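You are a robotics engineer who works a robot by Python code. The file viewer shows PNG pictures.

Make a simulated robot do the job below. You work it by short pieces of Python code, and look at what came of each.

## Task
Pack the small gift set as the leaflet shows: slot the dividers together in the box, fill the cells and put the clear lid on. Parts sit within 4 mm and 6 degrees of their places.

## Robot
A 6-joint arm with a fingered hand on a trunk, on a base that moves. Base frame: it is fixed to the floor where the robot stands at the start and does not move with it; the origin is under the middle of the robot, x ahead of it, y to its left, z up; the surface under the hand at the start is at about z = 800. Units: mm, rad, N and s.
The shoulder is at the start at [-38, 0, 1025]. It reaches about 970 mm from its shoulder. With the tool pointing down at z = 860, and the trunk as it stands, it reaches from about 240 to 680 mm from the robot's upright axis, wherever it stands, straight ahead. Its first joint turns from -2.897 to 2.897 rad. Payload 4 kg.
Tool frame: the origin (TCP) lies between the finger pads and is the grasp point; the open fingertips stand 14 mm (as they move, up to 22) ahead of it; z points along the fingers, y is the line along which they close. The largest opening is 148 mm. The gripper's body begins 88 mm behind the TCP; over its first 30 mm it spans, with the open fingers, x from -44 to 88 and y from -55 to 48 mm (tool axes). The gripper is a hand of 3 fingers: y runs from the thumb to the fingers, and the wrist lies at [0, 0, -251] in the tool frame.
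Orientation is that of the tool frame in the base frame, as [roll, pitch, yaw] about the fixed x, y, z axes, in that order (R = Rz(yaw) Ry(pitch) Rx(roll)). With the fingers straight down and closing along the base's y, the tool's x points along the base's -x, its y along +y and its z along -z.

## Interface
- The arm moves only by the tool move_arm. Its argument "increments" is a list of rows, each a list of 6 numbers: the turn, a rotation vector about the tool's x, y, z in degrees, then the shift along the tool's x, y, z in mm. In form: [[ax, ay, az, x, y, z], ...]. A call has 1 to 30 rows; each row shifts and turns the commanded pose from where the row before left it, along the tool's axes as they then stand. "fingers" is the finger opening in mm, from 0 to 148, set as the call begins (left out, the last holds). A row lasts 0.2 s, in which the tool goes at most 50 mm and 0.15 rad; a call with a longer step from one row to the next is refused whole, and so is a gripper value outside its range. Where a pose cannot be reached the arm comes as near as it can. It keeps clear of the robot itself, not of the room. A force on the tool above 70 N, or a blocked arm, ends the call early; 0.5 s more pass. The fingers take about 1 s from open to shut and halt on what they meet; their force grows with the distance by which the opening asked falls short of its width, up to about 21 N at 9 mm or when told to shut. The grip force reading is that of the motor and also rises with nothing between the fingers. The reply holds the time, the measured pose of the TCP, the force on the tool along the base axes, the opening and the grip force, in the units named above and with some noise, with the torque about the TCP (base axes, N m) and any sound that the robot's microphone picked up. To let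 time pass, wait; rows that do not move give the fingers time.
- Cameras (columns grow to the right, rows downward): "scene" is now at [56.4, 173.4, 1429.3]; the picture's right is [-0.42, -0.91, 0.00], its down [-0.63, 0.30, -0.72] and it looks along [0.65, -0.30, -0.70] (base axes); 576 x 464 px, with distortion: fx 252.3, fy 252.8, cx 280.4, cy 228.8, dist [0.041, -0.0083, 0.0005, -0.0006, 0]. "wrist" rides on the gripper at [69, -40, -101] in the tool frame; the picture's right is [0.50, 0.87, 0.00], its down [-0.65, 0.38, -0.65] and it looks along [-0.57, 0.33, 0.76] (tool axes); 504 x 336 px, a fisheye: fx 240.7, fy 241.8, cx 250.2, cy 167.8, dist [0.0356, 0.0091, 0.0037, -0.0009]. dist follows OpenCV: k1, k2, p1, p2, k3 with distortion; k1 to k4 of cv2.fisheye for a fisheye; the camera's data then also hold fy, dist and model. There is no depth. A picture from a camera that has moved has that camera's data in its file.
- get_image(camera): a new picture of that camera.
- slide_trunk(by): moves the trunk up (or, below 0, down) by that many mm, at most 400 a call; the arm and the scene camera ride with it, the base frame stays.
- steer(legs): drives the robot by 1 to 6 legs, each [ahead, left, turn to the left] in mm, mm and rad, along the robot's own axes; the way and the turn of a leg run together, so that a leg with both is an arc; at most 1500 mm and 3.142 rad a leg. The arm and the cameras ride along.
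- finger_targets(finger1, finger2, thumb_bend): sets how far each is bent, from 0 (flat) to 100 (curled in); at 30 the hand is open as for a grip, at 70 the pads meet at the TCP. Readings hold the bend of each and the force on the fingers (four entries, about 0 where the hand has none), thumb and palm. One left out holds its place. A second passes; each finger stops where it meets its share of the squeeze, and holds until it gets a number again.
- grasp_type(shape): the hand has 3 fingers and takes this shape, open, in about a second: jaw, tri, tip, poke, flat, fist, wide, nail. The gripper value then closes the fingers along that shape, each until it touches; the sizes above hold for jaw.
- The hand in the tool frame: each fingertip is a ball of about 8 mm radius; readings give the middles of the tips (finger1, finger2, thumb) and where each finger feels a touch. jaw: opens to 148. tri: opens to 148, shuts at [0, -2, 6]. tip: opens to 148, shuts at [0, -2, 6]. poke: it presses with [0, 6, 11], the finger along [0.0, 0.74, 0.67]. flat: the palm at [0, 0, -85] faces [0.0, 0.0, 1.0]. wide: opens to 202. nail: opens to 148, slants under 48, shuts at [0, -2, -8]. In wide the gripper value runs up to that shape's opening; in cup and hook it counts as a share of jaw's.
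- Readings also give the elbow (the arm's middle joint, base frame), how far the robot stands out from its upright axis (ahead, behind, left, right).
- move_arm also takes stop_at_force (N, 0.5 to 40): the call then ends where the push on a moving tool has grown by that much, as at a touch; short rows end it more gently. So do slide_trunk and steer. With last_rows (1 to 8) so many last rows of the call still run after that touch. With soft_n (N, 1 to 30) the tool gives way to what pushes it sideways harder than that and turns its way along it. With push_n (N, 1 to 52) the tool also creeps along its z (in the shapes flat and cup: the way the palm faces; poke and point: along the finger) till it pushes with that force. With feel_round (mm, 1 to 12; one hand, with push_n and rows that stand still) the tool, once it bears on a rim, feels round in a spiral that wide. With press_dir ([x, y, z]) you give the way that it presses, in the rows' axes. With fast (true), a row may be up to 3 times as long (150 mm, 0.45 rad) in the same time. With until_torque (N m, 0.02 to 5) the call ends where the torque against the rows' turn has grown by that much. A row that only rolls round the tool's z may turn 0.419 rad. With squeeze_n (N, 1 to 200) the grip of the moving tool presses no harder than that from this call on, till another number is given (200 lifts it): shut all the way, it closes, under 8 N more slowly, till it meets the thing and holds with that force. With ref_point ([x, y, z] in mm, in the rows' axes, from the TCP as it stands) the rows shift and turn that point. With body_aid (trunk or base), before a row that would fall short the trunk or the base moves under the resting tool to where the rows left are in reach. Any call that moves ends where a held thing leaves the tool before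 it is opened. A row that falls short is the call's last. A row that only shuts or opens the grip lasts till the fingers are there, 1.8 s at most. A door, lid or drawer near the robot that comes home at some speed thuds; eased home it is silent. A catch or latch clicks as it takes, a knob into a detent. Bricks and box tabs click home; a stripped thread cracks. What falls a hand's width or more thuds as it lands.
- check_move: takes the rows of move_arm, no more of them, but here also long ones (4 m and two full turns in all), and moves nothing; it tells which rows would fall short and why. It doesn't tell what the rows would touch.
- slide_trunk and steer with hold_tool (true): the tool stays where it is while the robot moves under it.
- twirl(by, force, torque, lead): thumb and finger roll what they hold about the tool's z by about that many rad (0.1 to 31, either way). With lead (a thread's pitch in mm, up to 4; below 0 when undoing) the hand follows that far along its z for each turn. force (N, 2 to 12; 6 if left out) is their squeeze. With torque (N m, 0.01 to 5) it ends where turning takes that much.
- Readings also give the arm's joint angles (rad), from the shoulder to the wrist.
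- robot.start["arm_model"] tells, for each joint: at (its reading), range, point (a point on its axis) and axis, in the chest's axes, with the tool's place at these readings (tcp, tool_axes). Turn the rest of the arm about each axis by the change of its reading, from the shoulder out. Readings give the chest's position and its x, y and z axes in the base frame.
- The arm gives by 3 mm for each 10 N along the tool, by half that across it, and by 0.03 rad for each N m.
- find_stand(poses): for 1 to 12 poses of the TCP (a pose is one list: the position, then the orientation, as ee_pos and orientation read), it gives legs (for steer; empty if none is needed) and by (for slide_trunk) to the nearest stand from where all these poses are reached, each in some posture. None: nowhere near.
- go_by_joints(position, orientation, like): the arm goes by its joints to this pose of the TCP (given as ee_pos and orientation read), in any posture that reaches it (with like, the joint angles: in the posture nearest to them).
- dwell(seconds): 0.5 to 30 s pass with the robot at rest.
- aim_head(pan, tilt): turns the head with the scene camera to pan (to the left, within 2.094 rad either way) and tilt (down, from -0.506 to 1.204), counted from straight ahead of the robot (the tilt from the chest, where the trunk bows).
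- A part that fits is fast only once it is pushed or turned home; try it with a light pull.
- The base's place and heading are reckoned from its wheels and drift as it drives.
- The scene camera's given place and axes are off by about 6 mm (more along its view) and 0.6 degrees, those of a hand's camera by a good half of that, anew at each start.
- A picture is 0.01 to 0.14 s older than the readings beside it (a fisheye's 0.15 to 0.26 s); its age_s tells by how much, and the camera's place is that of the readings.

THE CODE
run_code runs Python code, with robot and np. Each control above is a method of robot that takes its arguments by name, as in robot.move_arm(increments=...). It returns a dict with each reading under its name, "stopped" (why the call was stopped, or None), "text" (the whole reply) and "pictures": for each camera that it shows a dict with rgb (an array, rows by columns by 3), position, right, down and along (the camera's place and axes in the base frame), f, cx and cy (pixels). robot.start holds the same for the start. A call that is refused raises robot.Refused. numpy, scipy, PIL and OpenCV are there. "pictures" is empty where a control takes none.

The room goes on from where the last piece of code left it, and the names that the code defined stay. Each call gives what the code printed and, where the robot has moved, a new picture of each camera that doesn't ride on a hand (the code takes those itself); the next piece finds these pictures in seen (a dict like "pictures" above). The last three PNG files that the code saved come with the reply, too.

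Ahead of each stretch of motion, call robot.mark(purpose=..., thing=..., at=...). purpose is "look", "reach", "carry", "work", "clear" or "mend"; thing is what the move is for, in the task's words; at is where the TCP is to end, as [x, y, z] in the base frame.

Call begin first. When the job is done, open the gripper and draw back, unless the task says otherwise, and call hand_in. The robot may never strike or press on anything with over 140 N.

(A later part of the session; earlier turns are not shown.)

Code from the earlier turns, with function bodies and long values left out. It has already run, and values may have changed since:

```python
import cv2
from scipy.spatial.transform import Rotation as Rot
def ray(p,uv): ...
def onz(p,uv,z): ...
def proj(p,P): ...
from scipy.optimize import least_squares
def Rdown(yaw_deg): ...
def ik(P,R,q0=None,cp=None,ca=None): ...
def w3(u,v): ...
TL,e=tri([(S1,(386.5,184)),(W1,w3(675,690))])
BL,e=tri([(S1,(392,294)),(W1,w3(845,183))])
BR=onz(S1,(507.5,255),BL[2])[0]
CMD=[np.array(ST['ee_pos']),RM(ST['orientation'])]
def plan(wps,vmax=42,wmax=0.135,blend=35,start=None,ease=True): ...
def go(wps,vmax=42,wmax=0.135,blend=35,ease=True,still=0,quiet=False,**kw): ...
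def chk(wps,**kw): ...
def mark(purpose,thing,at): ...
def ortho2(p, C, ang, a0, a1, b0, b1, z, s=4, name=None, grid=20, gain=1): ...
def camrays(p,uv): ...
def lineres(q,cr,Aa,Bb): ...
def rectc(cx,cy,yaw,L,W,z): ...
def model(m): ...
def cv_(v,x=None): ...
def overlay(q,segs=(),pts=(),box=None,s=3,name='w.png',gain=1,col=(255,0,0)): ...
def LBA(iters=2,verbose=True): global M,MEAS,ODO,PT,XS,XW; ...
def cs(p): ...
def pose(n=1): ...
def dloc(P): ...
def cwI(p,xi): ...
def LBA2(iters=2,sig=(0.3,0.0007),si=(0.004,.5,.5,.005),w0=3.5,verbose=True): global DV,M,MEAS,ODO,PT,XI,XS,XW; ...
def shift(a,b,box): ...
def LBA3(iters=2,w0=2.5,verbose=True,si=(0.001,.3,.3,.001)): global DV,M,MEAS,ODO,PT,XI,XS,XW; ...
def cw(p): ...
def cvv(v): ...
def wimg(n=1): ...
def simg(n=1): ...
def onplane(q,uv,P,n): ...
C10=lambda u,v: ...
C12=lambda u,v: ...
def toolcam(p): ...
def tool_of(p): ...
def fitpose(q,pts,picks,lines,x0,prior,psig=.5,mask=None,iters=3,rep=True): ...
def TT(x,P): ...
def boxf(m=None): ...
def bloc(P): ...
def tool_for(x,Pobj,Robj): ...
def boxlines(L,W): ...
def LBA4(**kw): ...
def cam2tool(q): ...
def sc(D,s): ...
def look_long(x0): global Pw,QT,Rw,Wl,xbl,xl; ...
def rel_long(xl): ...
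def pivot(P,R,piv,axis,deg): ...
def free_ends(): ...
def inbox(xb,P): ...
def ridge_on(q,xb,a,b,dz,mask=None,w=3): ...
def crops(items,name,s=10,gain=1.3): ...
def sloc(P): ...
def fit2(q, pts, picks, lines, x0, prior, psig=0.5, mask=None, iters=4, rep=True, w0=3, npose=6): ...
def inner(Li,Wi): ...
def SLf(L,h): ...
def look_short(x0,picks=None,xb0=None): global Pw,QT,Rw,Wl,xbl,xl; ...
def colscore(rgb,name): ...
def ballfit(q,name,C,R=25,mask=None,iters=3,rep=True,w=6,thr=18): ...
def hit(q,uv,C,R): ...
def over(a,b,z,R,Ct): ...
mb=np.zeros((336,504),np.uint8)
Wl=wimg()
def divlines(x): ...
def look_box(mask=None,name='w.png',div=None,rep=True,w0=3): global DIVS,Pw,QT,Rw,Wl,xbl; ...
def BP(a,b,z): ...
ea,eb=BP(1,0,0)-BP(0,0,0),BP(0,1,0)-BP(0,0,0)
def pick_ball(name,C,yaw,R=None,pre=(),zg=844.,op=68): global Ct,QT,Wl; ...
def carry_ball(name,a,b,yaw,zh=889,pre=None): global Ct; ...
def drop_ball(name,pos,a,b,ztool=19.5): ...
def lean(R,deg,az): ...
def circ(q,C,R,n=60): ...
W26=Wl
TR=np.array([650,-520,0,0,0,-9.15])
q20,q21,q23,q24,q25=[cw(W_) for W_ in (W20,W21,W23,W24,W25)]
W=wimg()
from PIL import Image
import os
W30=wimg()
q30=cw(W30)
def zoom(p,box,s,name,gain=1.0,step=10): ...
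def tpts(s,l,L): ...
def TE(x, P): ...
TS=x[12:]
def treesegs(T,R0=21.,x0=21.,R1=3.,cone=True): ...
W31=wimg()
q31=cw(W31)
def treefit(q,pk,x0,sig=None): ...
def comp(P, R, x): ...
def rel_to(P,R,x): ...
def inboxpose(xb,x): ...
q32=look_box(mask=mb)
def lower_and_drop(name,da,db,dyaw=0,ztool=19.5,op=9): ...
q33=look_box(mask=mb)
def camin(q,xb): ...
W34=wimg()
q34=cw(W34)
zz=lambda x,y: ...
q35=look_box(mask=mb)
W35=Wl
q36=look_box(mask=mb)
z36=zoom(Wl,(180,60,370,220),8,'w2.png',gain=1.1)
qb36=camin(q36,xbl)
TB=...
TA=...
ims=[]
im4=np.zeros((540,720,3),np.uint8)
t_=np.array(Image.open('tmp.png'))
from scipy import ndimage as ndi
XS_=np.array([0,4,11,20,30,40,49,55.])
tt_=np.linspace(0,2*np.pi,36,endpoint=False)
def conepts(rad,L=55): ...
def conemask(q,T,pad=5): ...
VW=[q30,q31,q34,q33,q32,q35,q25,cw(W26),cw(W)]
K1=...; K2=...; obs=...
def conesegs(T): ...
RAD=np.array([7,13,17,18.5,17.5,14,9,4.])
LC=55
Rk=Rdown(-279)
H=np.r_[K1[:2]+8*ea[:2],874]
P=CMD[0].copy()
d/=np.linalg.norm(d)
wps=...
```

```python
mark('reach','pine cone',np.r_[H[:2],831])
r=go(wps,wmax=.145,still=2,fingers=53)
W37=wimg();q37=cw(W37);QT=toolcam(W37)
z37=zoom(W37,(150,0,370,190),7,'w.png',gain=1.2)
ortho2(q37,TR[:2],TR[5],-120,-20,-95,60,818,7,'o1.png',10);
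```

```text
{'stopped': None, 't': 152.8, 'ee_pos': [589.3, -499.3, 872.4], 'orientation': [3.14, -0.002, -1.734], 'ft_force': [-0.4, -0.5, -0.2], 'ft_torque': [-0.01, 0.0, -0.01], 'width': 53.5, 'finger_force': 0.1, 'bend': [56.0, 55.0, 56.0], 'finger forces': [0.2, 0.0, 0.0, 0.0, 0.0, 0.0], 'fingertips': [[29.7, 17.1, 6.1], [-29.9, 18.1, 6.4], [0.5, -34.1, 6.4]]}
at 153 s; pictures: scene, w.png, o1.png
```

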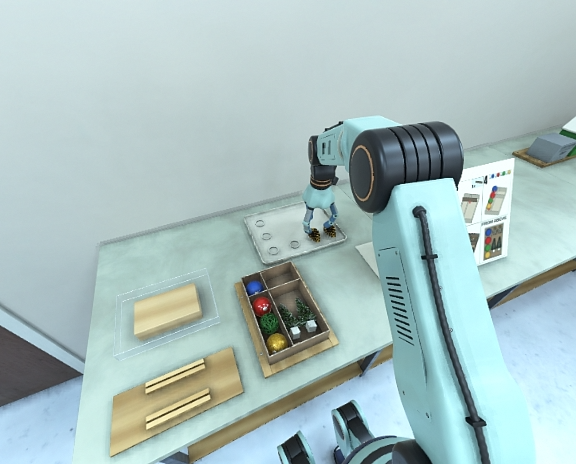

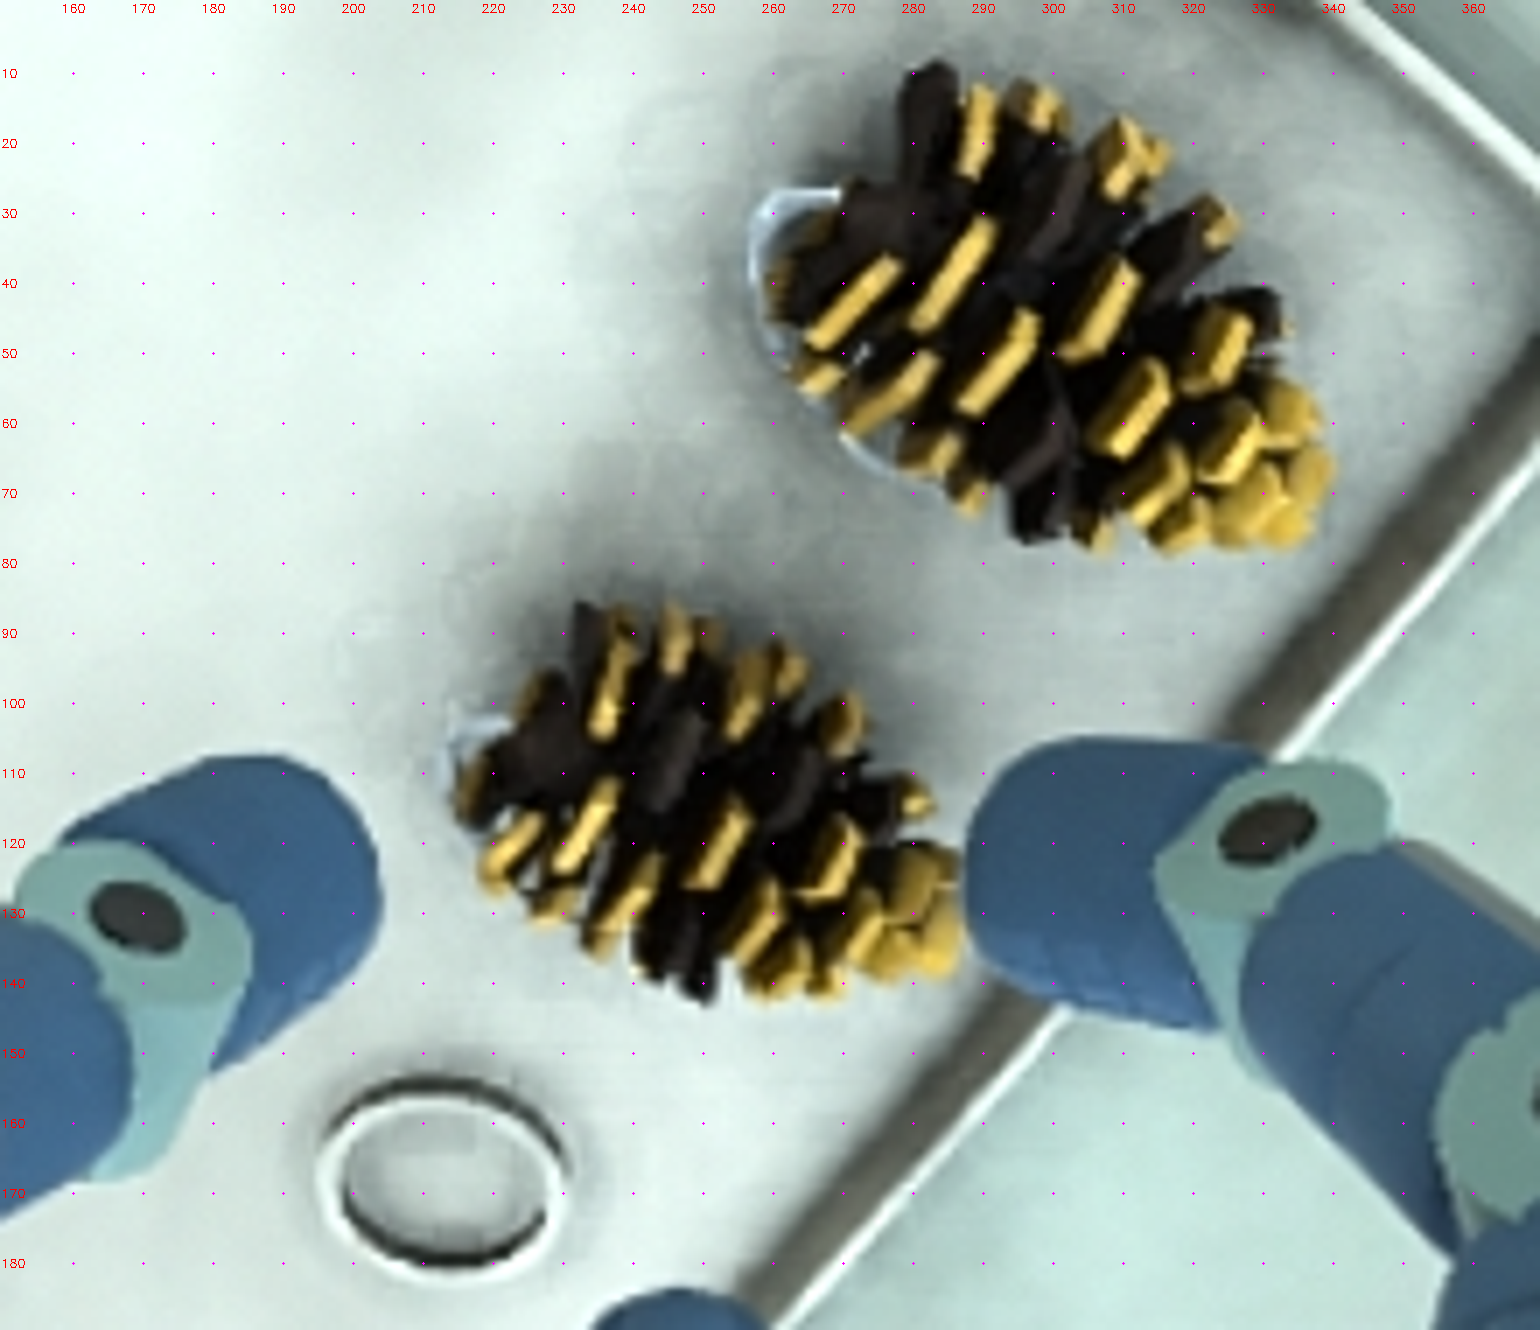

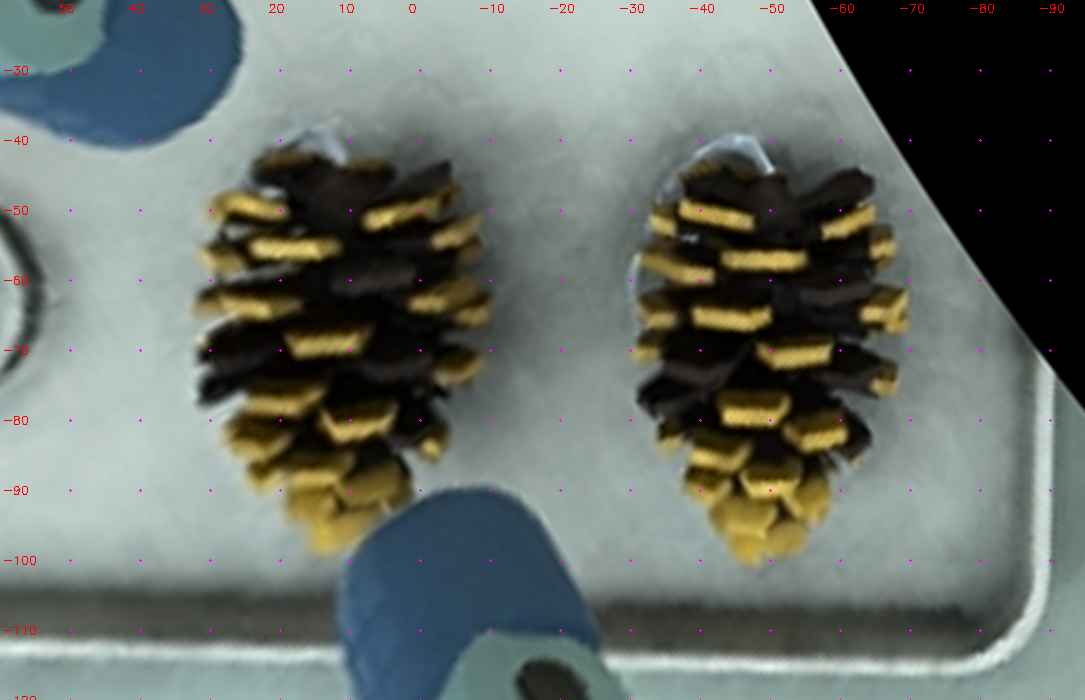

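```python
K1=np.r_[TT(TR,(-71.3,10.7,817.8)),0,0,-189.15];K2=np.r_[TT(TR,(-72.3,-49.5,817.8)),0,0,-189.15]
RAD=np.array([9,15.5,18,19,18,14.5,8.5,3.5]);LC=55
overlay(q37,conesegs(K1)+conesegs(K2),box=(190,0,370,160),s=7,name='w2.png')
Pw,Rw=cam2tool(q37);print(Pw,CMD[0])
G=K1[:3]+ea*7.3;G[2]=830.5;Gc=G+np.r_[(CMD[0]-Pw)[:2]*.7,1.2];print(Gc)
mark('reach','pine cone',Gc)
r=go([(np.r_[Gc[:2],855],None,12),(Gc,None,11)],blend=10,quiet=True);print(r['stopped'],r['ee_pos'],r['ft_force'],r['finger forces'])
if not r['stopped'] and max(r['finger forces'])<.8:
    r=go([],still=1,fingers=0,squeeze_n=7)
W38=wimg();q38=cw(W38);overlay(q38,conesegs(K1)+conesegs(K2),box=(150,20,400,220),s=6,name='w.png');print(r.get('touch'))
```

```text
[ 590.7 -500.4  873.3] [ 589.9 -499.5  874. ]
[ 587.9 -498.7  831.7]
None [587.5, -499.7, 831.6] [0.2, -0.6, 0.2] [0.0, 0.0, 0.0, 0.0, 0.1, 0.0]
{'stopped': None, 't': 155.8, 'ee_pos': [587.5, -499.7, 831.6], 'orientation': [3.14, -0.001, -1.734], 'ft_force': [0.7, -0.5, 0.5], 'ft_torque': [-0.01, -0.02, -0.01], 'width': 33.7, 'finger_force': 7.3, 'bend': [61.0, 61.0, 61.0], 'finger forces': [5.1, 5.2, 0.0, 0.0, 4.2, 0.0], 'fingertips': [[22.3, 11.7, 6.1], [-21.0, 12.2, 6.3], [-0.5, -21.8, 5.0]]}
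[[16.3, 11.4, 5.7], [-14.4, 10.9, 5.8], [0.8, -18.1, 6.5]]
at 156 s; pictures: scene, w2.png, w.png
```

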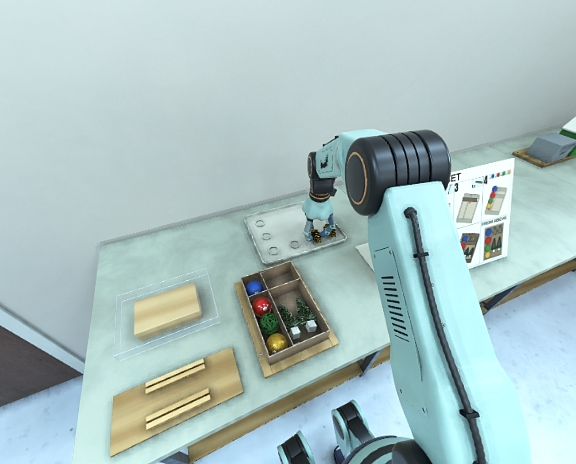

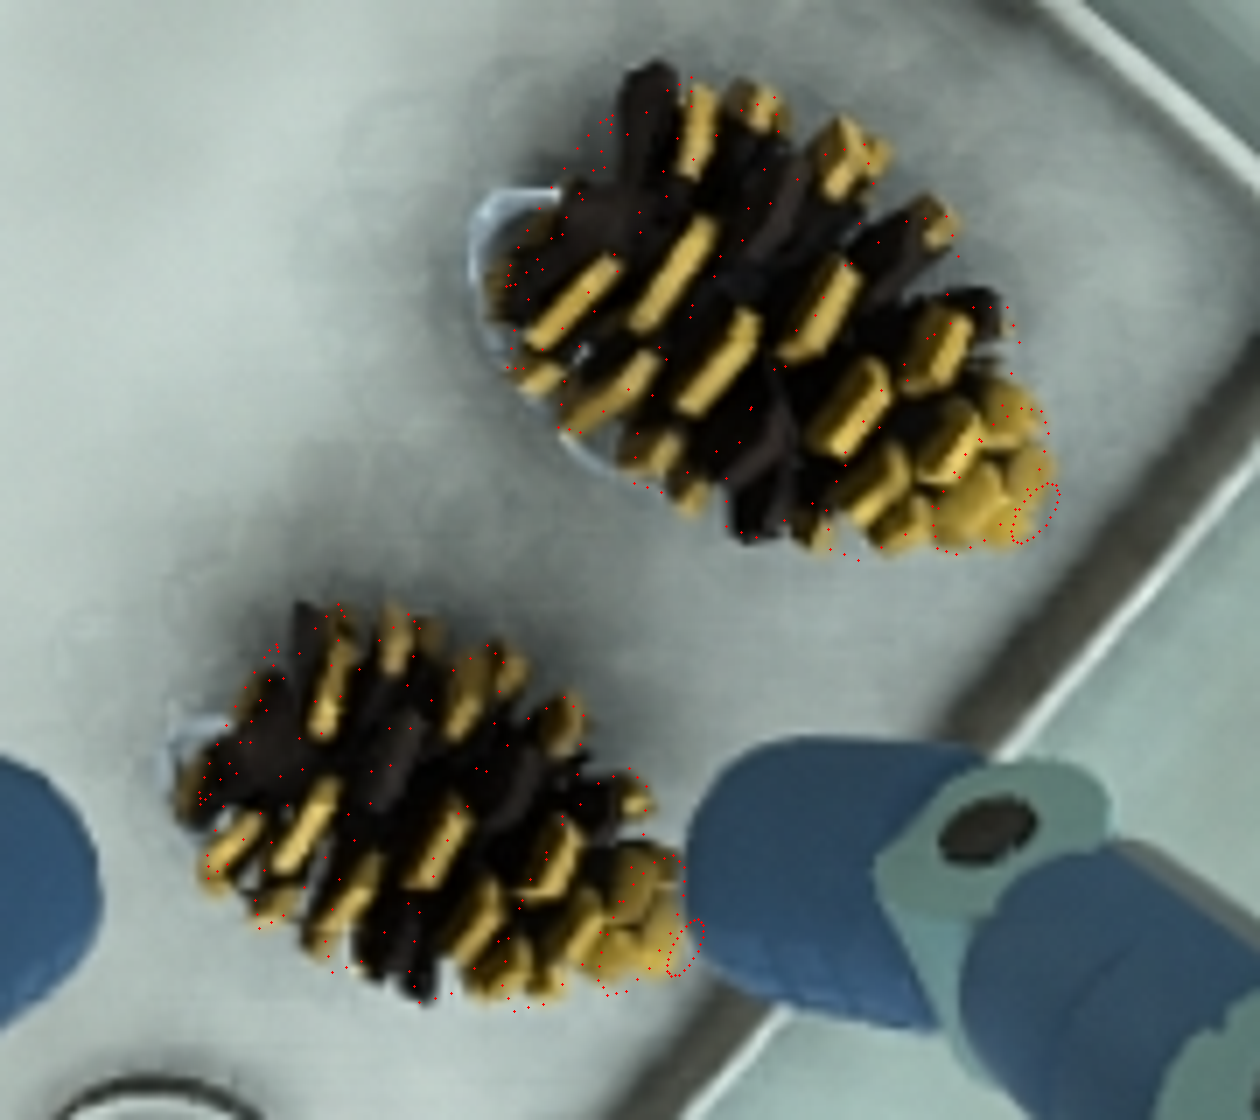

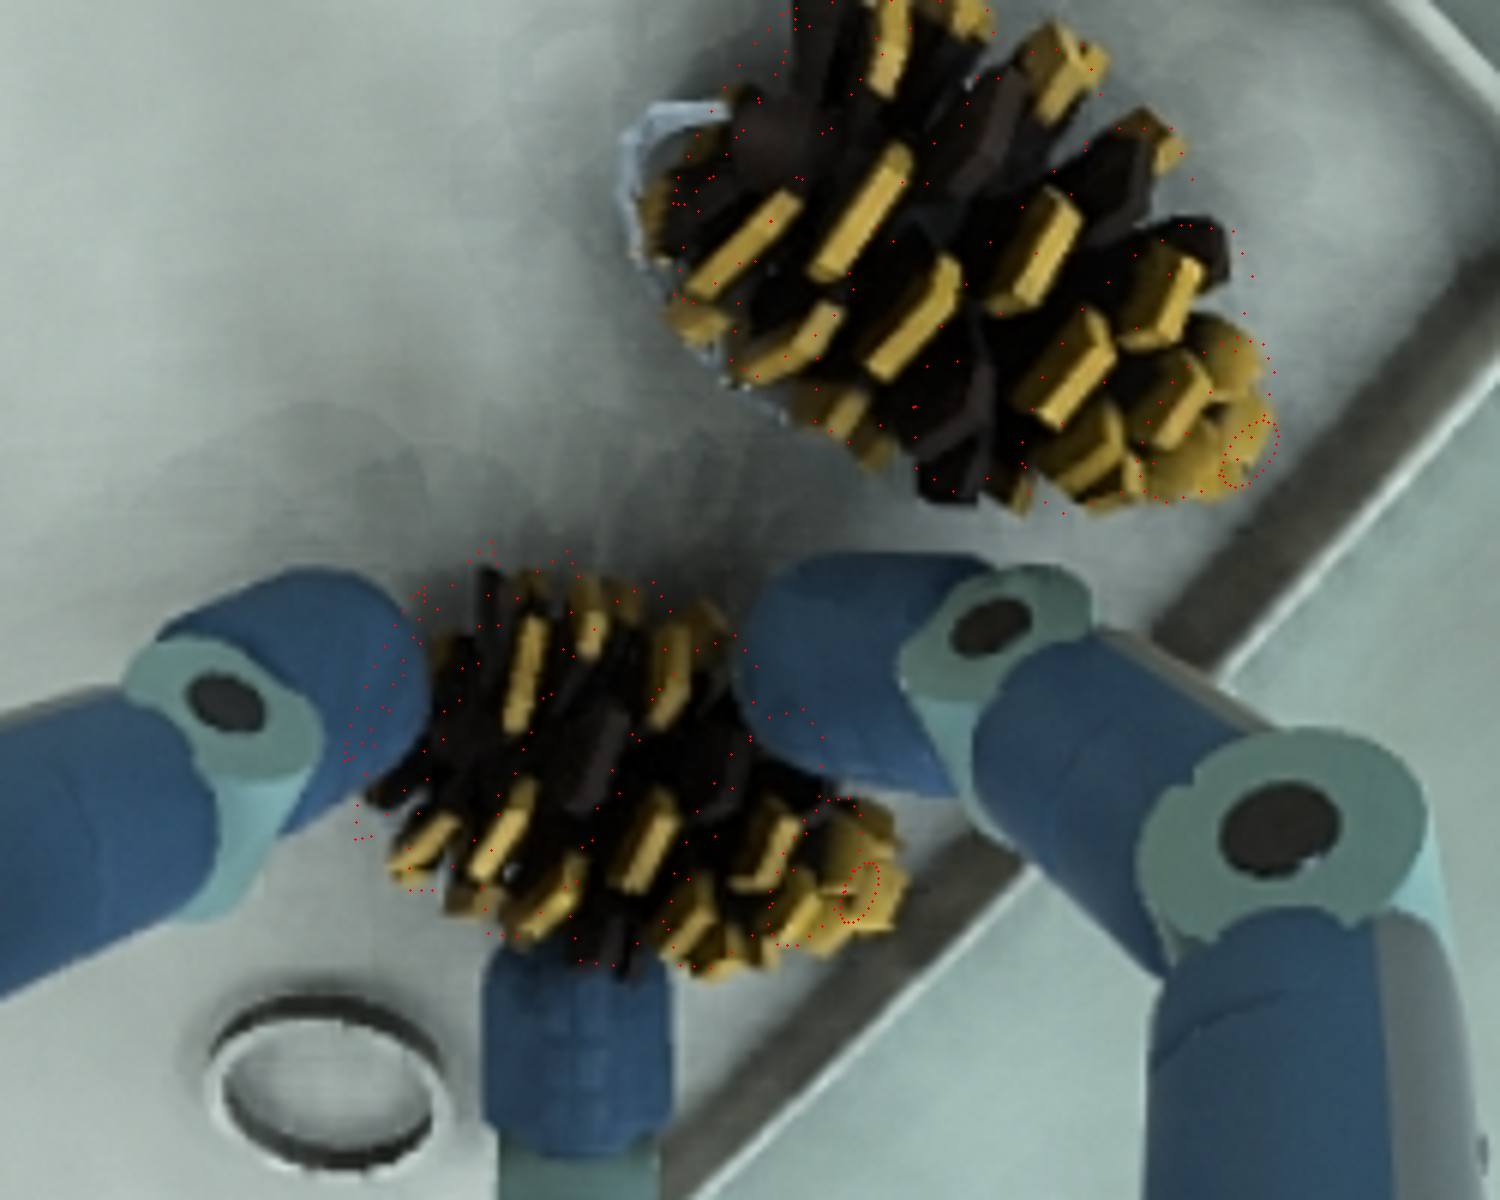

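```python
def conesurf(q,T,uv,shrink=.7):
    Rm=Rot.from_euler('xyz',T[3:],degrees=True).as_matrix();o=Rm.T@(np.array(q['position'])-T[:3]);d=Rm.T@ray(q,uv)[0]
    t=np.arange(40,260,.1);p=o+t[:,None]*d;rr=np.interp(p[:,0],XS_-27.5,RAD-shrink,left=-5,right=-5);e=np.hypot(p[:,1],p[:,2])-rr
    i=np.argmax(e<0) if (e<0).any() else np.argmin(e);return p[i]
def featfit(q,F,pk,x0,sig):
    x0=np.array(x0,float)
    def f(x): return np.r_[(proj(q,TE(x,[F[k] for k in pk]))-np.array(list(pk.values()))).ravel()/.5,(x-x0)/np.array(sig)]
    s=least_squares(f,x0,loss='soft_l1');print('fit',s.x.round(1),'res',(s.fun[:-6]*.5).round(1));return s.x
K1=np.r_[TT(TR,(-70.8,10.4,817.8)),0,0,-189.15]
F1={k:conesurf(q37,K1,z37(*v)) for k,v in dict(A=(613,688),B=(585,828),C=(720,848),D=(835,862),E=(752,695),F=(510,848),G=(622,908),H=(758,925),I=(935,950)).items()}
z38=lambda x,y:((x+.5)/6-.5+150,(y+.5)/6-.5+20)
pk={k:z38(*v) for k,v in dict(A=(526,673),B=(503,830),C=(648,842),D=(772,857),E=(672,677),F=(425,843),G=(545,905),H=(692,925),I=(870,900)).items()}
K1g=featfit(q38,F1,pk,K1,[4,4,.7,5,4,5]);Pw,Rw=cam2tool(q38);Kt=rel_to(Pw,Rw,K1g);print(Kt)
Rp=Rdown(-99.15);Ph=over(77.3,-50.7,892,Rp,Kt[:3])
mark('carry','pine cone',np.r_[Ph[:2],874])
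P=CMD[0].copy();d=Ph-P;d[2]=0;d/=np.linalg.norm(d)
wps=[(P+[0,0,24],None,11),(np.r_[P[:2]+10*d[:2],900],Rdown(-268),24),(np.r_[(P[:2]+Ph[:2])/2,912],Rdown(-189)),(np.r_[Ph[:2]-10*d[:2],908],Rdown(-108)),(Ph,Rp,12)]
print(len(plan(wps,wmax=.145)))
r=go(wps,wmax=.145,blend=30,still=2)
q39=look_box(mask=mb);W39=Wl
overlay(QT,conesegs(Kt),[proj(QT,TE(Kt,F1[k]))[0] for k in F1],box=(150,20,400,220),s=6,name='w2.png')
```

```text
fit [ 577.5 -498.9  817.5    1.4    2.2 -187.5] res [ 0.   0.6 -0.1  0.1  0.2  0.8 -0.1 -1.6  1.  -0.8 -0.4  0.1  0.   0.
 -0.2 -1.5  0.1  0.9]
[   1.2   10.8   14.6 -178.6   -2.4   88.1]
27
{'stopped': None, 't': 161.7, 'ee_pos': [474.3, -326.5, 890.9], 'orientation': [-3.139, 0.007, 1.405], 'ft_force': [0.3, 0.6, -0.2], 'ft_torque': [-0.03, -0.03, 0.01], 'width': 35.9, 'finger_force': 6.9, 'bend': [61.0, 62.0, 61.0], 'finger forces': [7.0, 6.9, 0.0, 0.0, 3.5, 0.0], 'fingertips': [[21.7, 13.1, 4.9], [-22.2, 11.3, 4.9], [-0.5, -21.8, 5.0]]}
pose [417.11, -262.01, 854.55, 0.1, 0.03, -9.3, 19.74, 1.0, 46.0, -0.49] sd [0.28, 0.21, 0.25, 0.2, 0.18, 0.14, 0.31, 0.25, 0.27, 0.18]
   [(1, 65, -0.0, 0.1), (2, 78, 0.0, 0.06), (3, 25, 0.0, 0.12), (6, 37, 0.1, 0.05), (7, 37, -0.19, 0.07), (8, 61, 0.0, 0.09), (9, 60, 0.0, 0.08)]
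tool in box [ 66.  -52.6  38. ] cmd in box [ 66.6 -53.6  37.6] dividers [19.7  1.  46.  -0.5]
at 162 s; pictures: scene, w.png, w2.png
```

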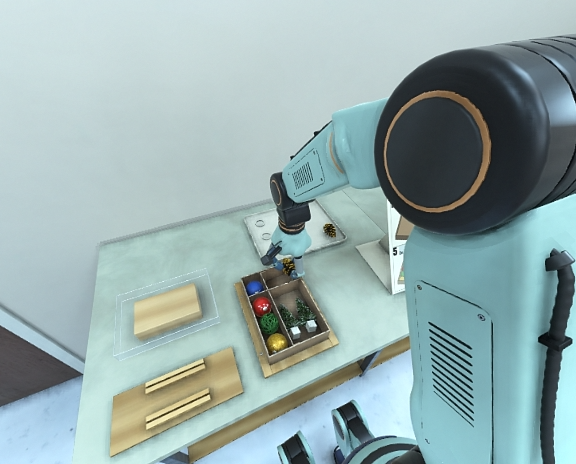

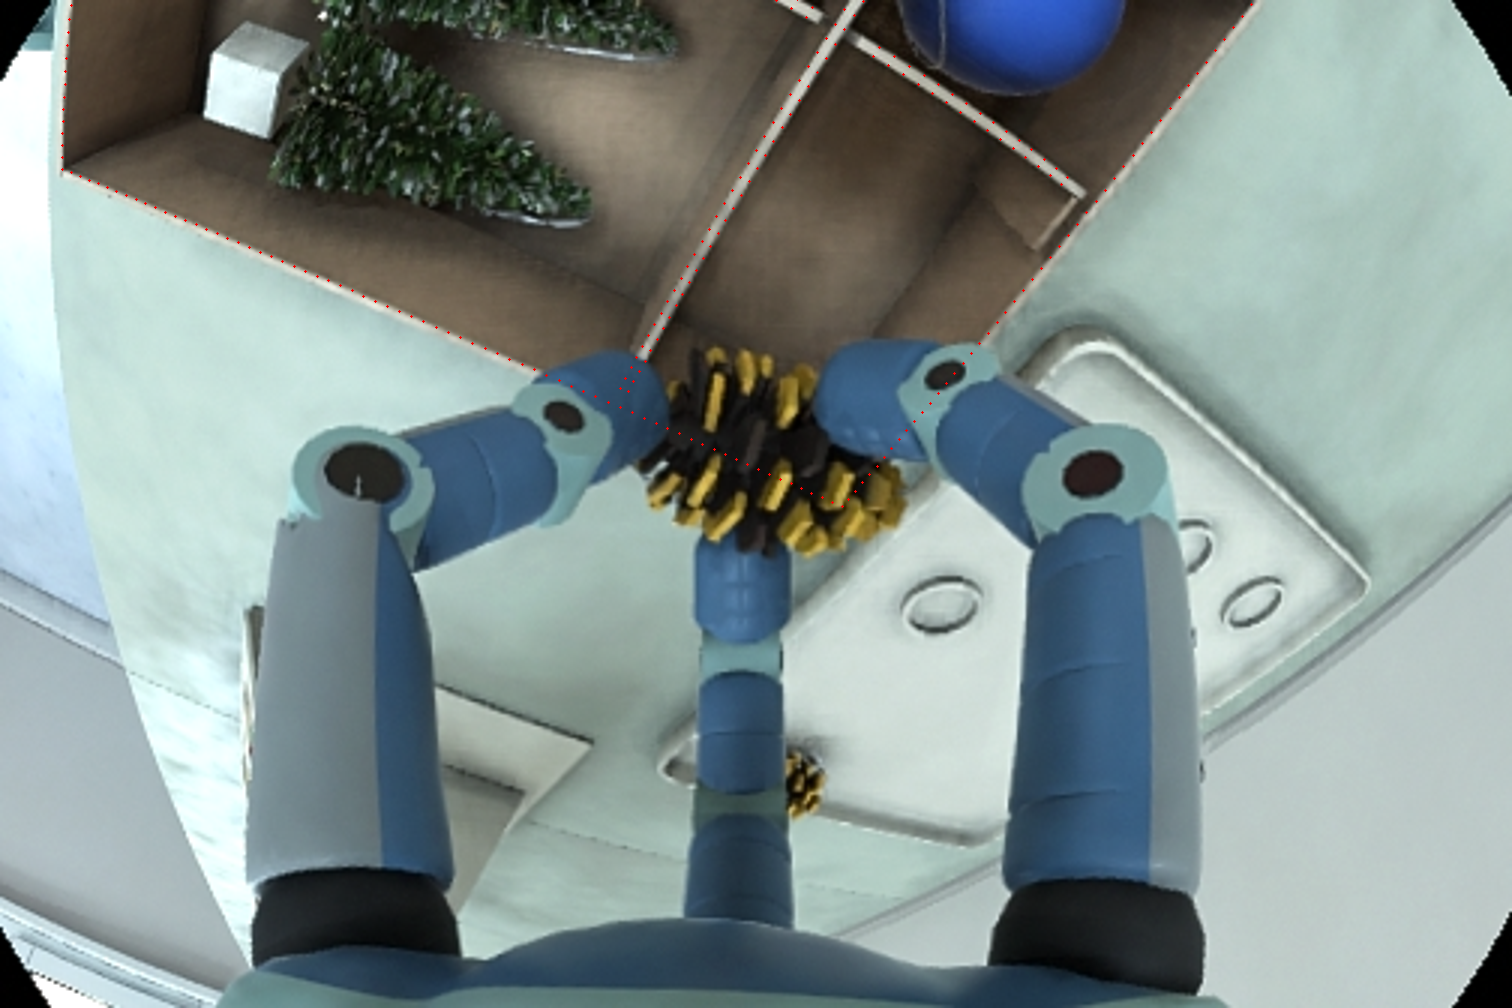

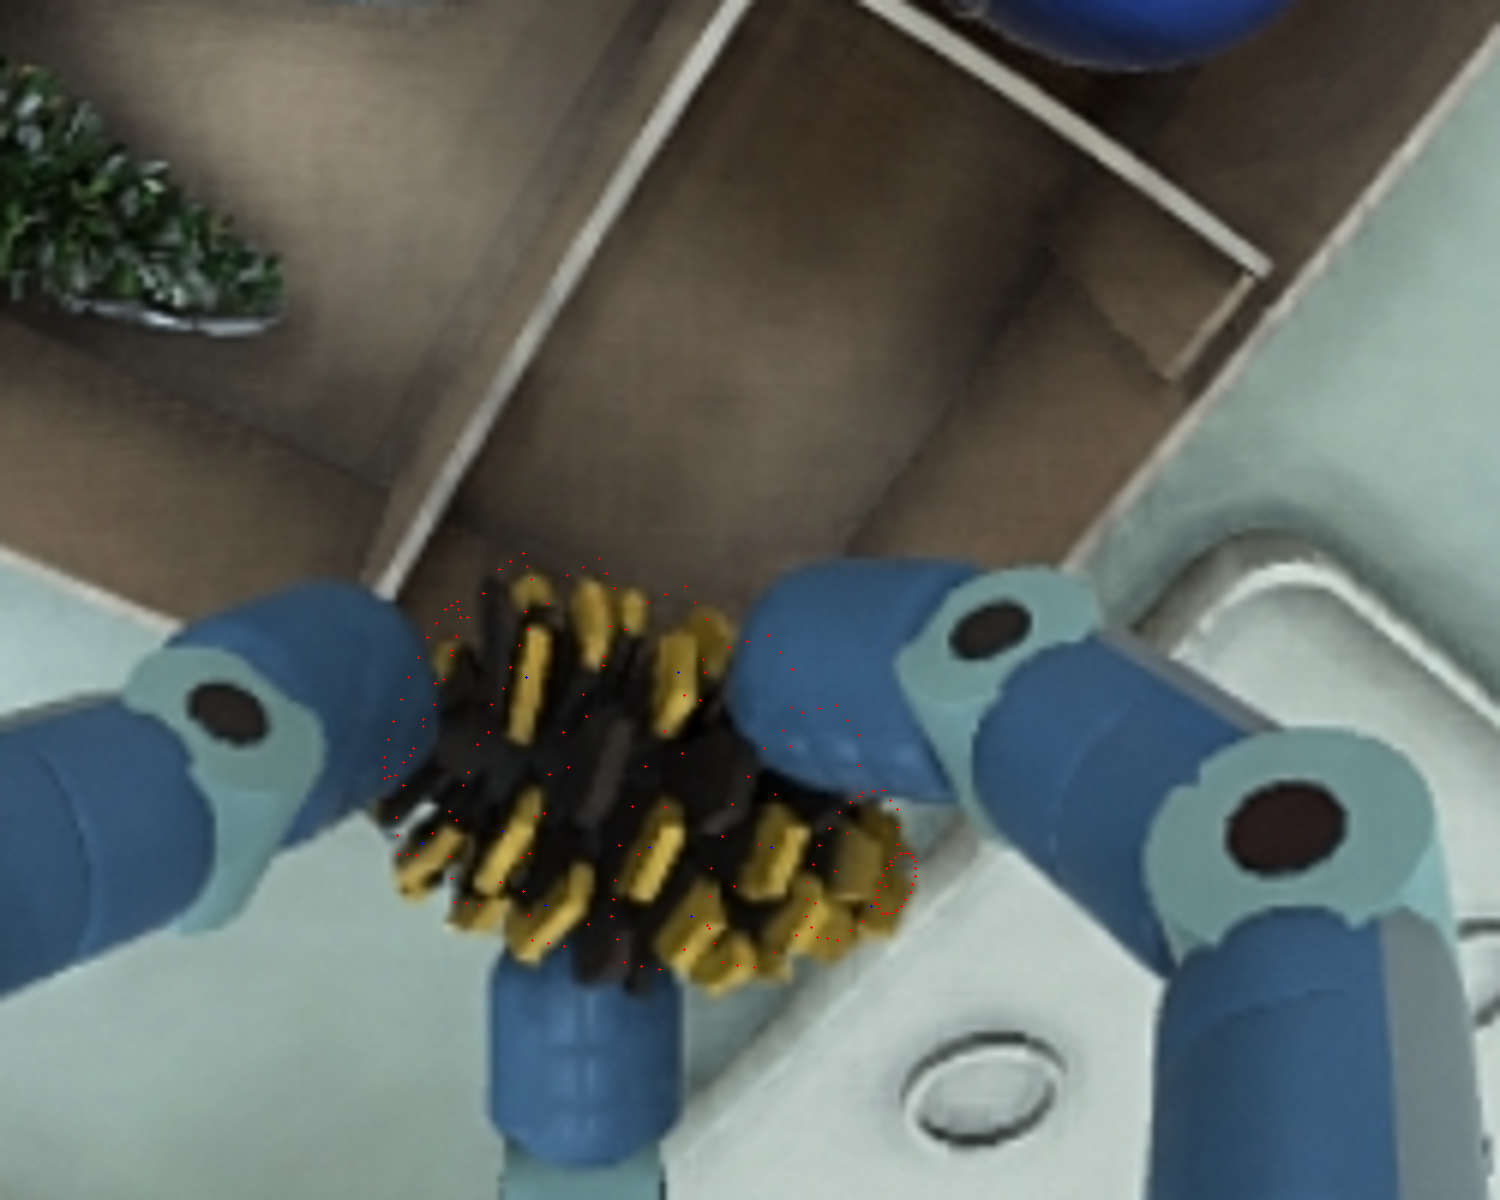

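```python
pk={k:z38(*v) for k,v in dict(A=(530,685),B=(509,841),C=(655,850),D=(782,853),E=(678,684),F=(430,860),G=(553,918),H=(697,930)).items()}
Kt=featfit(QT,F1,pk,Kt,[2,2,.7,4,3,4])
Kb=inboxpose(xbl,comp(Pw,Rw,Kt));print('cone in box',Kb)
r=lower_and_drop('pine cone',77.0-Kb[0],-51.0-Kb[1],dyaw=-Kb[5]*.7,ztool=19.3)
if not r['stopped'] and np.linalg.norm(r['ft_force'])<1.6:
    mark('clear','pine cone',CMD[0])
    r=go([],still=4,fingers=round(r['width']+11))
q40=look_box(mask=mb);W40=Wl
z40=zoom(Wl,(180,50,340,190),9,'w2.png',gain=1.3)
```

```text
fit [  -0.4   12.2   14.2 -182.9   -1.3   87.2] res [-0.1  0.3  0.  -0.   0.1  0.6 -0.9  0.2  0.2 -0.4 -0.1 -0.1  0.1 -0.
  0.3 -0.7]
cone in box [ 78.2 -53.2  23.8  -3.4   1.2   2.5]
None [472.9, -323.2, 872.4] [1.2, -0.3, 0.2] [7.0, 7.0, 0.1, 0.1, 3.5, 0.0]
{'stopped': None, 't': 164.7, 'ee_pos': [472.8, -323.2, 872.4], 'orientation': [-3.141, 0.006, 1.377], 'ft_force': [-0.3, 1.1, 0.4], 'ft_torque': [-0.01, -0.01, -0.03], 'width': 46.8, 'finger_force': 0.1, 'bend': [58.0, 58.0, 58.0], 'finger forces': [0.0, 0.0, 0.0, 0.0, 0.0, 0.1], 'fingertips': [[27.9, 15.6, 4.8], [-25.9, 15.3, 5.6], [0.1, -31.4, 5.9]]}
pose [417.93, -262.89, 854.78, 0.1, 0.06, -9.18, 19.38, 1.05, 46.29, -0.47] sd [0.72, 1.22, 1.3, 0.21, 0.19, 0.15, 1.04, 0.17, 0.71, 0.18]
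   [(1, 89, -0.0, 0.1), (2, 74, 0.0, 0.08), (4, 7, 0.01, 0.03), (6, 41, 0.0, 0.05), (7, 41, -0.0, 0.04), (8, 59, -0.09, 0.09), (9, 59, 0.01, 0.08)]
tool in box [ 64.8 -50.4  18.5] cmd in box [ 64.2 -50.9  18.6] dividers [19.4  1.  46.3 -0.5]
at 165 s; pictures: scene, w.png, w2.png
```

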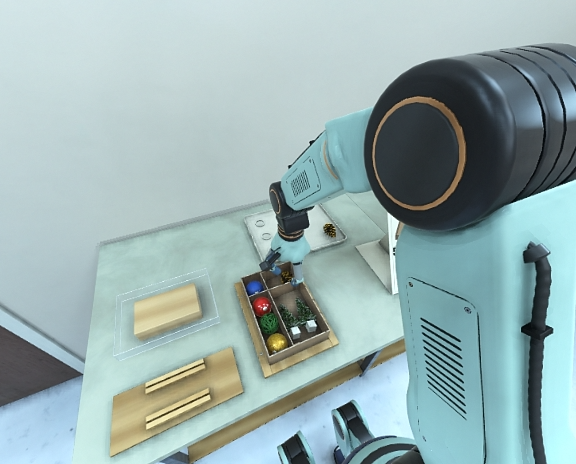

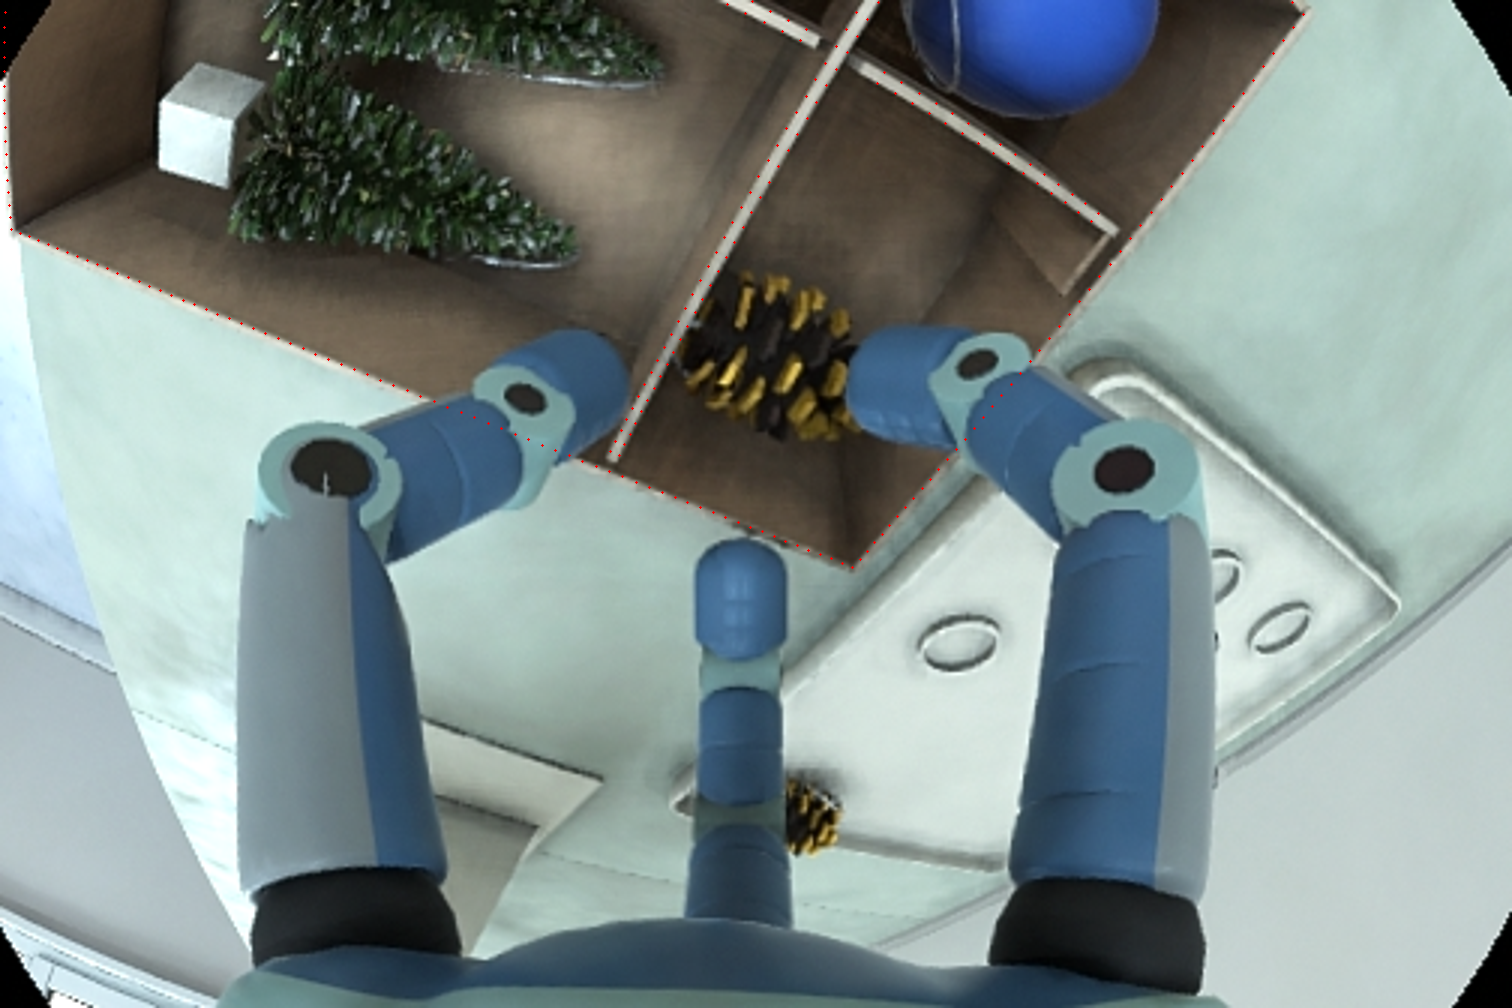

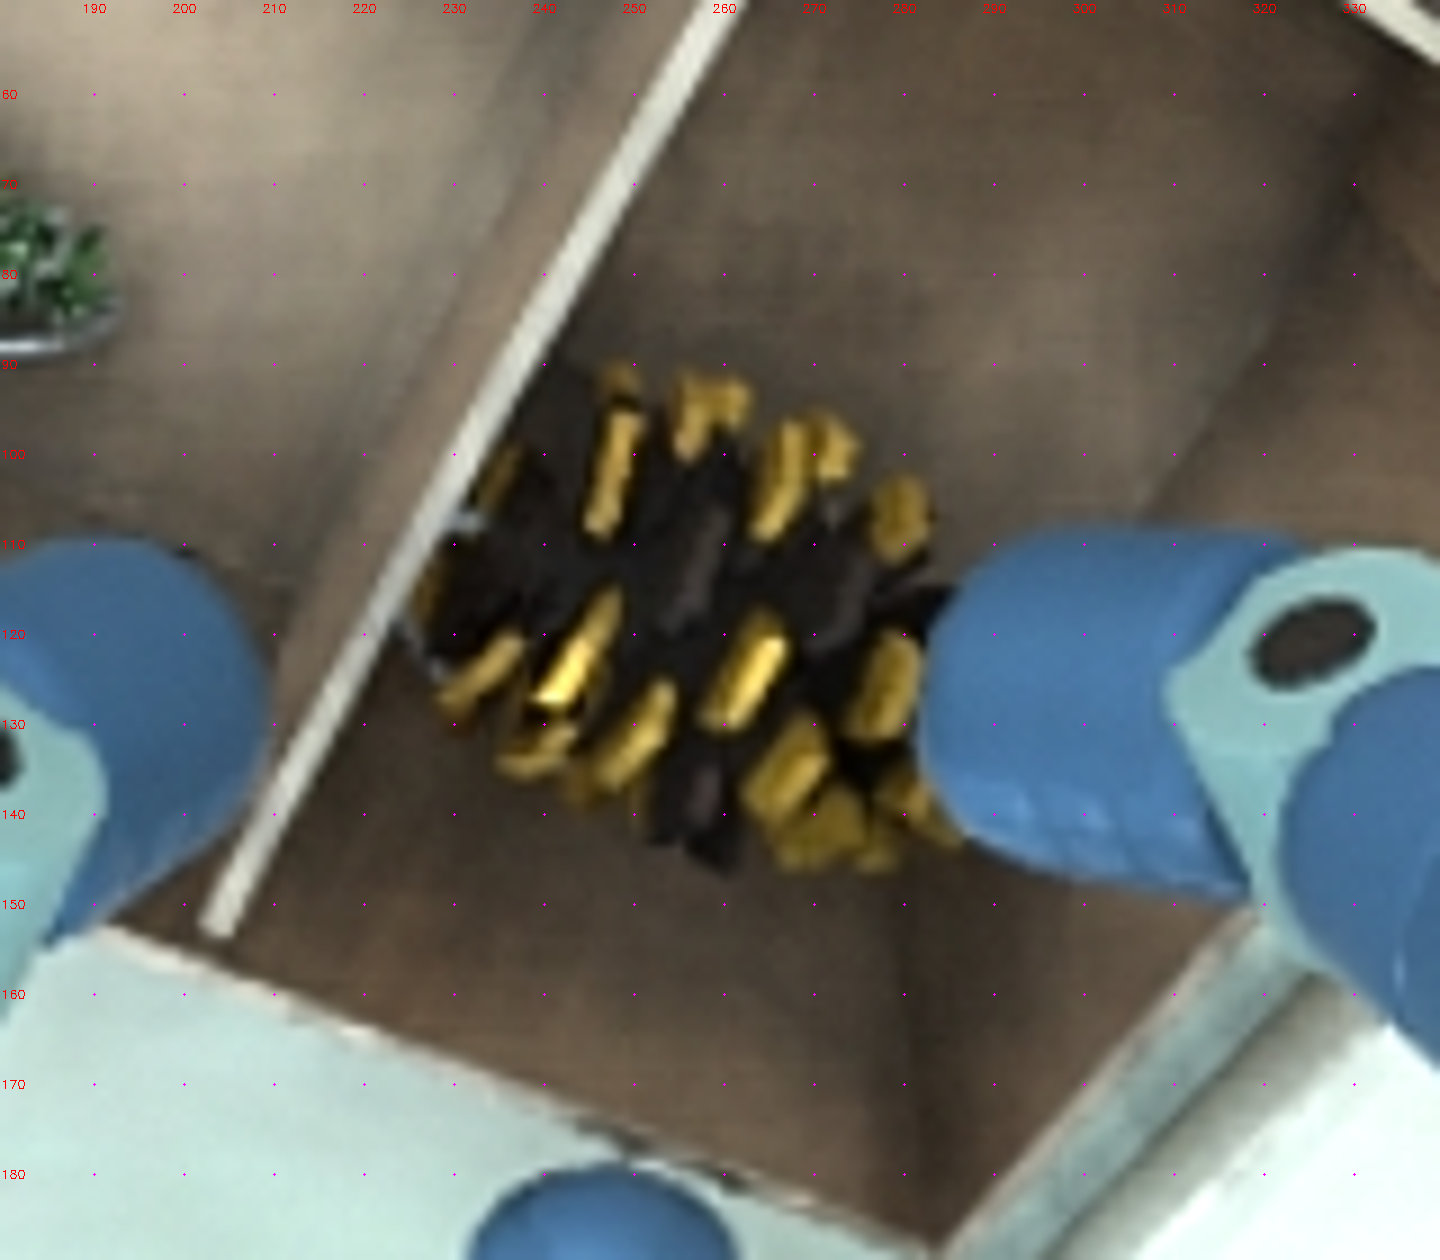

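```python
qb40=camin(q40,xbl)
pk={k:z40(*v) for k,v in dict(A=(611,472),B=(578,652),C=(745,674),D=(890,688),E=(782,482),F=(482,674),G=(636,735),H=(790,770)).items()}
KA=featfit(qb40,F1,pk,[77,-51,-35,0,1,0],[4,4,1,10,4,8])
# right tree, jointly from three views
qb39=camin(q39,np.array([417.11,-262.01,854.55,.1,.03,-9.3]))
ob=[(qb40,{'ERt':w3(159,168),'IRt':w3(228,187),'ILt':w3(237,119),'ELt':w3(160,101),'ELb':w3(197,63),'ILb':w3(267,82),'tip':w3(578,250)}),
    (qb39,{'ERt':w3(203,116),'IRt':w3(268,137),'ILt':w3(277,74),'ELt':w3(213,54),'ELb':w3(244,22),'ILb':w3(309,42),'tip':w3(591,207)}),
    (qb36,{'ELt':z36(120,808),'ERt':z36(38,925),'IRt':z36(213,978),'ILt':z36(307,866),'ILb':z36(302,726),'tip':z36(885,1075)})]
D=tpts(*TS)
f=lambda x:np.concatenate([(proj(q_,TE(x,[D[k] for k in pk]))-np.array(list(pk.values()))).ravel() for q_,pk in ob])
s=least_squares(f,TA,loss='soft_l1');TA=s.x;print(TA,TE(TA,[(52,0,0),(105,0,0)]),s.fun.round(1))
ortho2(qb40,np.zeros(2),0,-110,115,-80,80,-40,5,'o1.png',10,1.4);
```

```text
fit [ 81.5 -51.1 -37.8   0.2   0.2  -0.7] res [-0.1 -0.  -0.2 -0.2  0.3  0.   0.1  0.1  0.3 -0.4 -0.3  0.  -1.5  1.6
  0.5 -0. ]
[-81.5 -47.7 -29.   11.3  12.8  -3.4] [[-30.9 -50.7 -40.5]
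 [ 20.7 -53.8 -52.2]] [-0.7 -0.5 -1.1 -0.1 -1.7  0.5 -0.3 -0.7 -0.  -0.7 -0.7 -0.   0.8  0.1
  0.5  0.4  0.1  0.5  1.3  0.8  0.1 -0.3  0.8  0.1  0.1  0.8  1.6  1.6
  0.8  0.1  0.6 -0.  -0.5 -0.4 -0.8  0.1 -1.3 -0.3  0.1 -2.2]
at 165 s; pictures: o1.png
```

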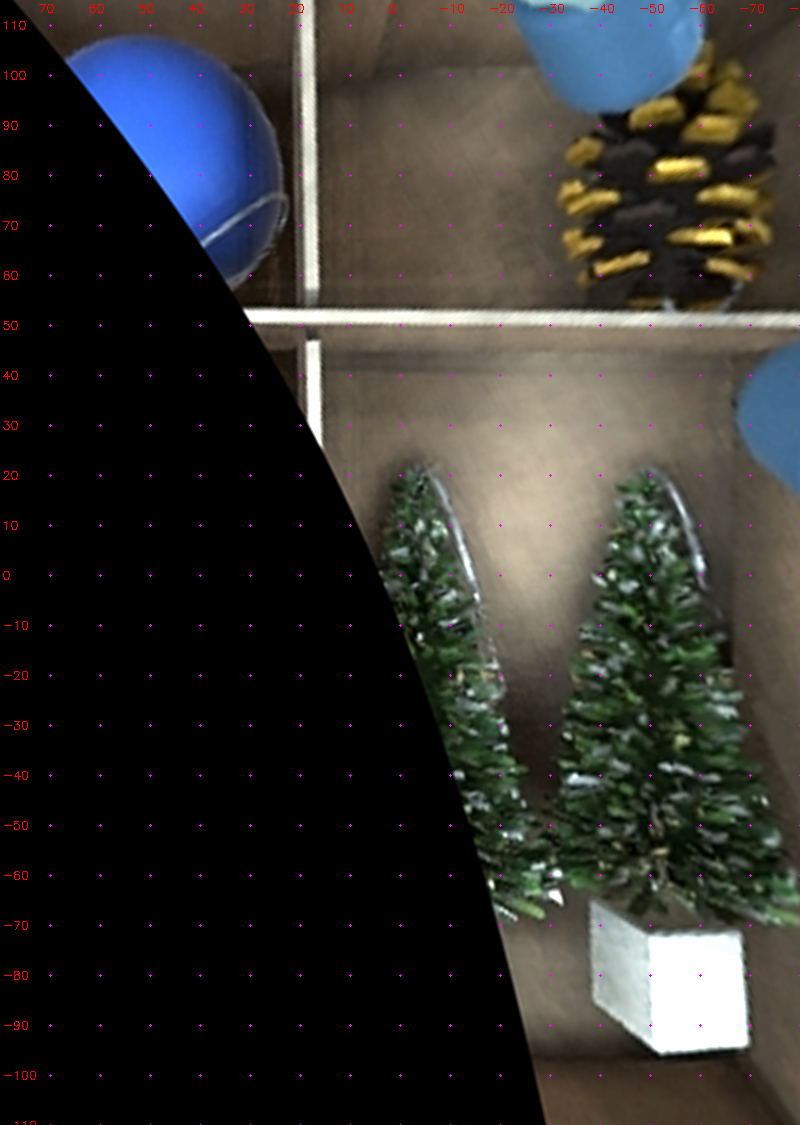

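```python
pk={k:z38(*v) for k,v in dict(B=(860,212),C=(913,318),D=(1068,372),E=(1040,252),F=(745,245),G=(795,345),I=(1235,460)).items()}
overlay(q38,conesegs(K2),[proj(q38,TE(K2,F1[k]))[0] for k in F1],box=(240,0,380,120),s=8,name='w2.png')
K2=np.r_[TT(TR,(-71.9,-49.5,817.8)),0,0,-189.15]
G=K2[:3]+ea*9.5;G[2]=831;Gc=G+[-.5,.6,.7];Rk=Rdown(-279.15)
mark('reach','pine cone',Gc)
P=CMD[0].copy();d=Gc-P;d[2]=0;d/=np.linalg.norm(d)
wps=[(P+[0,0,18],None,14),(P+d*15+[0,0,32],Rdown(-112)),(np.r_[(P[:2]+Gc[:2])/2,906],Rdown(-189)),(np.r_[Gc[:2]-8*d[:2],884],Rdown(-270)),(np.r_[Gc[:2],860],Rk,14),(Gc,Rk,11)]
print(len(plan(wps,wmax=.147)))
r=go(wps,wmax=.147,blend=20,fingers=53,quiet=True);print(r['stopped'],r['ee_pos'],r['ft_force'],r['finger forces'])
if not r['stopped'] and max(r['finger forces'])<.8:
    r=go([],still=1,fingers=0,squeeze_n=7)
W41=wimg();q41=cw(W41);overlay(q41,conesegs(K2),[proj(q41,TE(K2,F1[k]))[0] for k in F1],box=(150,20,400,220),s=6,name='w.png');print(r.get('touch'))
```

```text
28
None [578.9, -560.3, 832.8] [-0.1, 0.8, 0.5] [0.1, 0.1, 0.0, 0.0, 0.0, 0.0]
{'stopped': None, 't': 171.9, 'ee_pos': [578.8, -560.4, 833.3], 'orientation': [3.136, -0.005, -1.736], 'ft_force': [0.6, 0.6, 0.1], 'ft_torque': [-0.02, 0.03, 0.04], 'width': 32.1, 'finger_force': 6.8, 'bend': [60.0, 61.0, 62.0], 'finger forces': [2.4, 2.4, 0.0, 0.1, 2.0, 0.0], 'fingertips': [[23.2, 12.5, 6.0], [-20.9, 12.2, 6.3], [0.7, -20.8, 5.1]]}
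[[16.4, 13.3, 8.0], [-15.1, 11.0, 5.8], [-0.8, -14.3, 7.5]]
at 172 s; pictures: scene, w2.png, w.png
```

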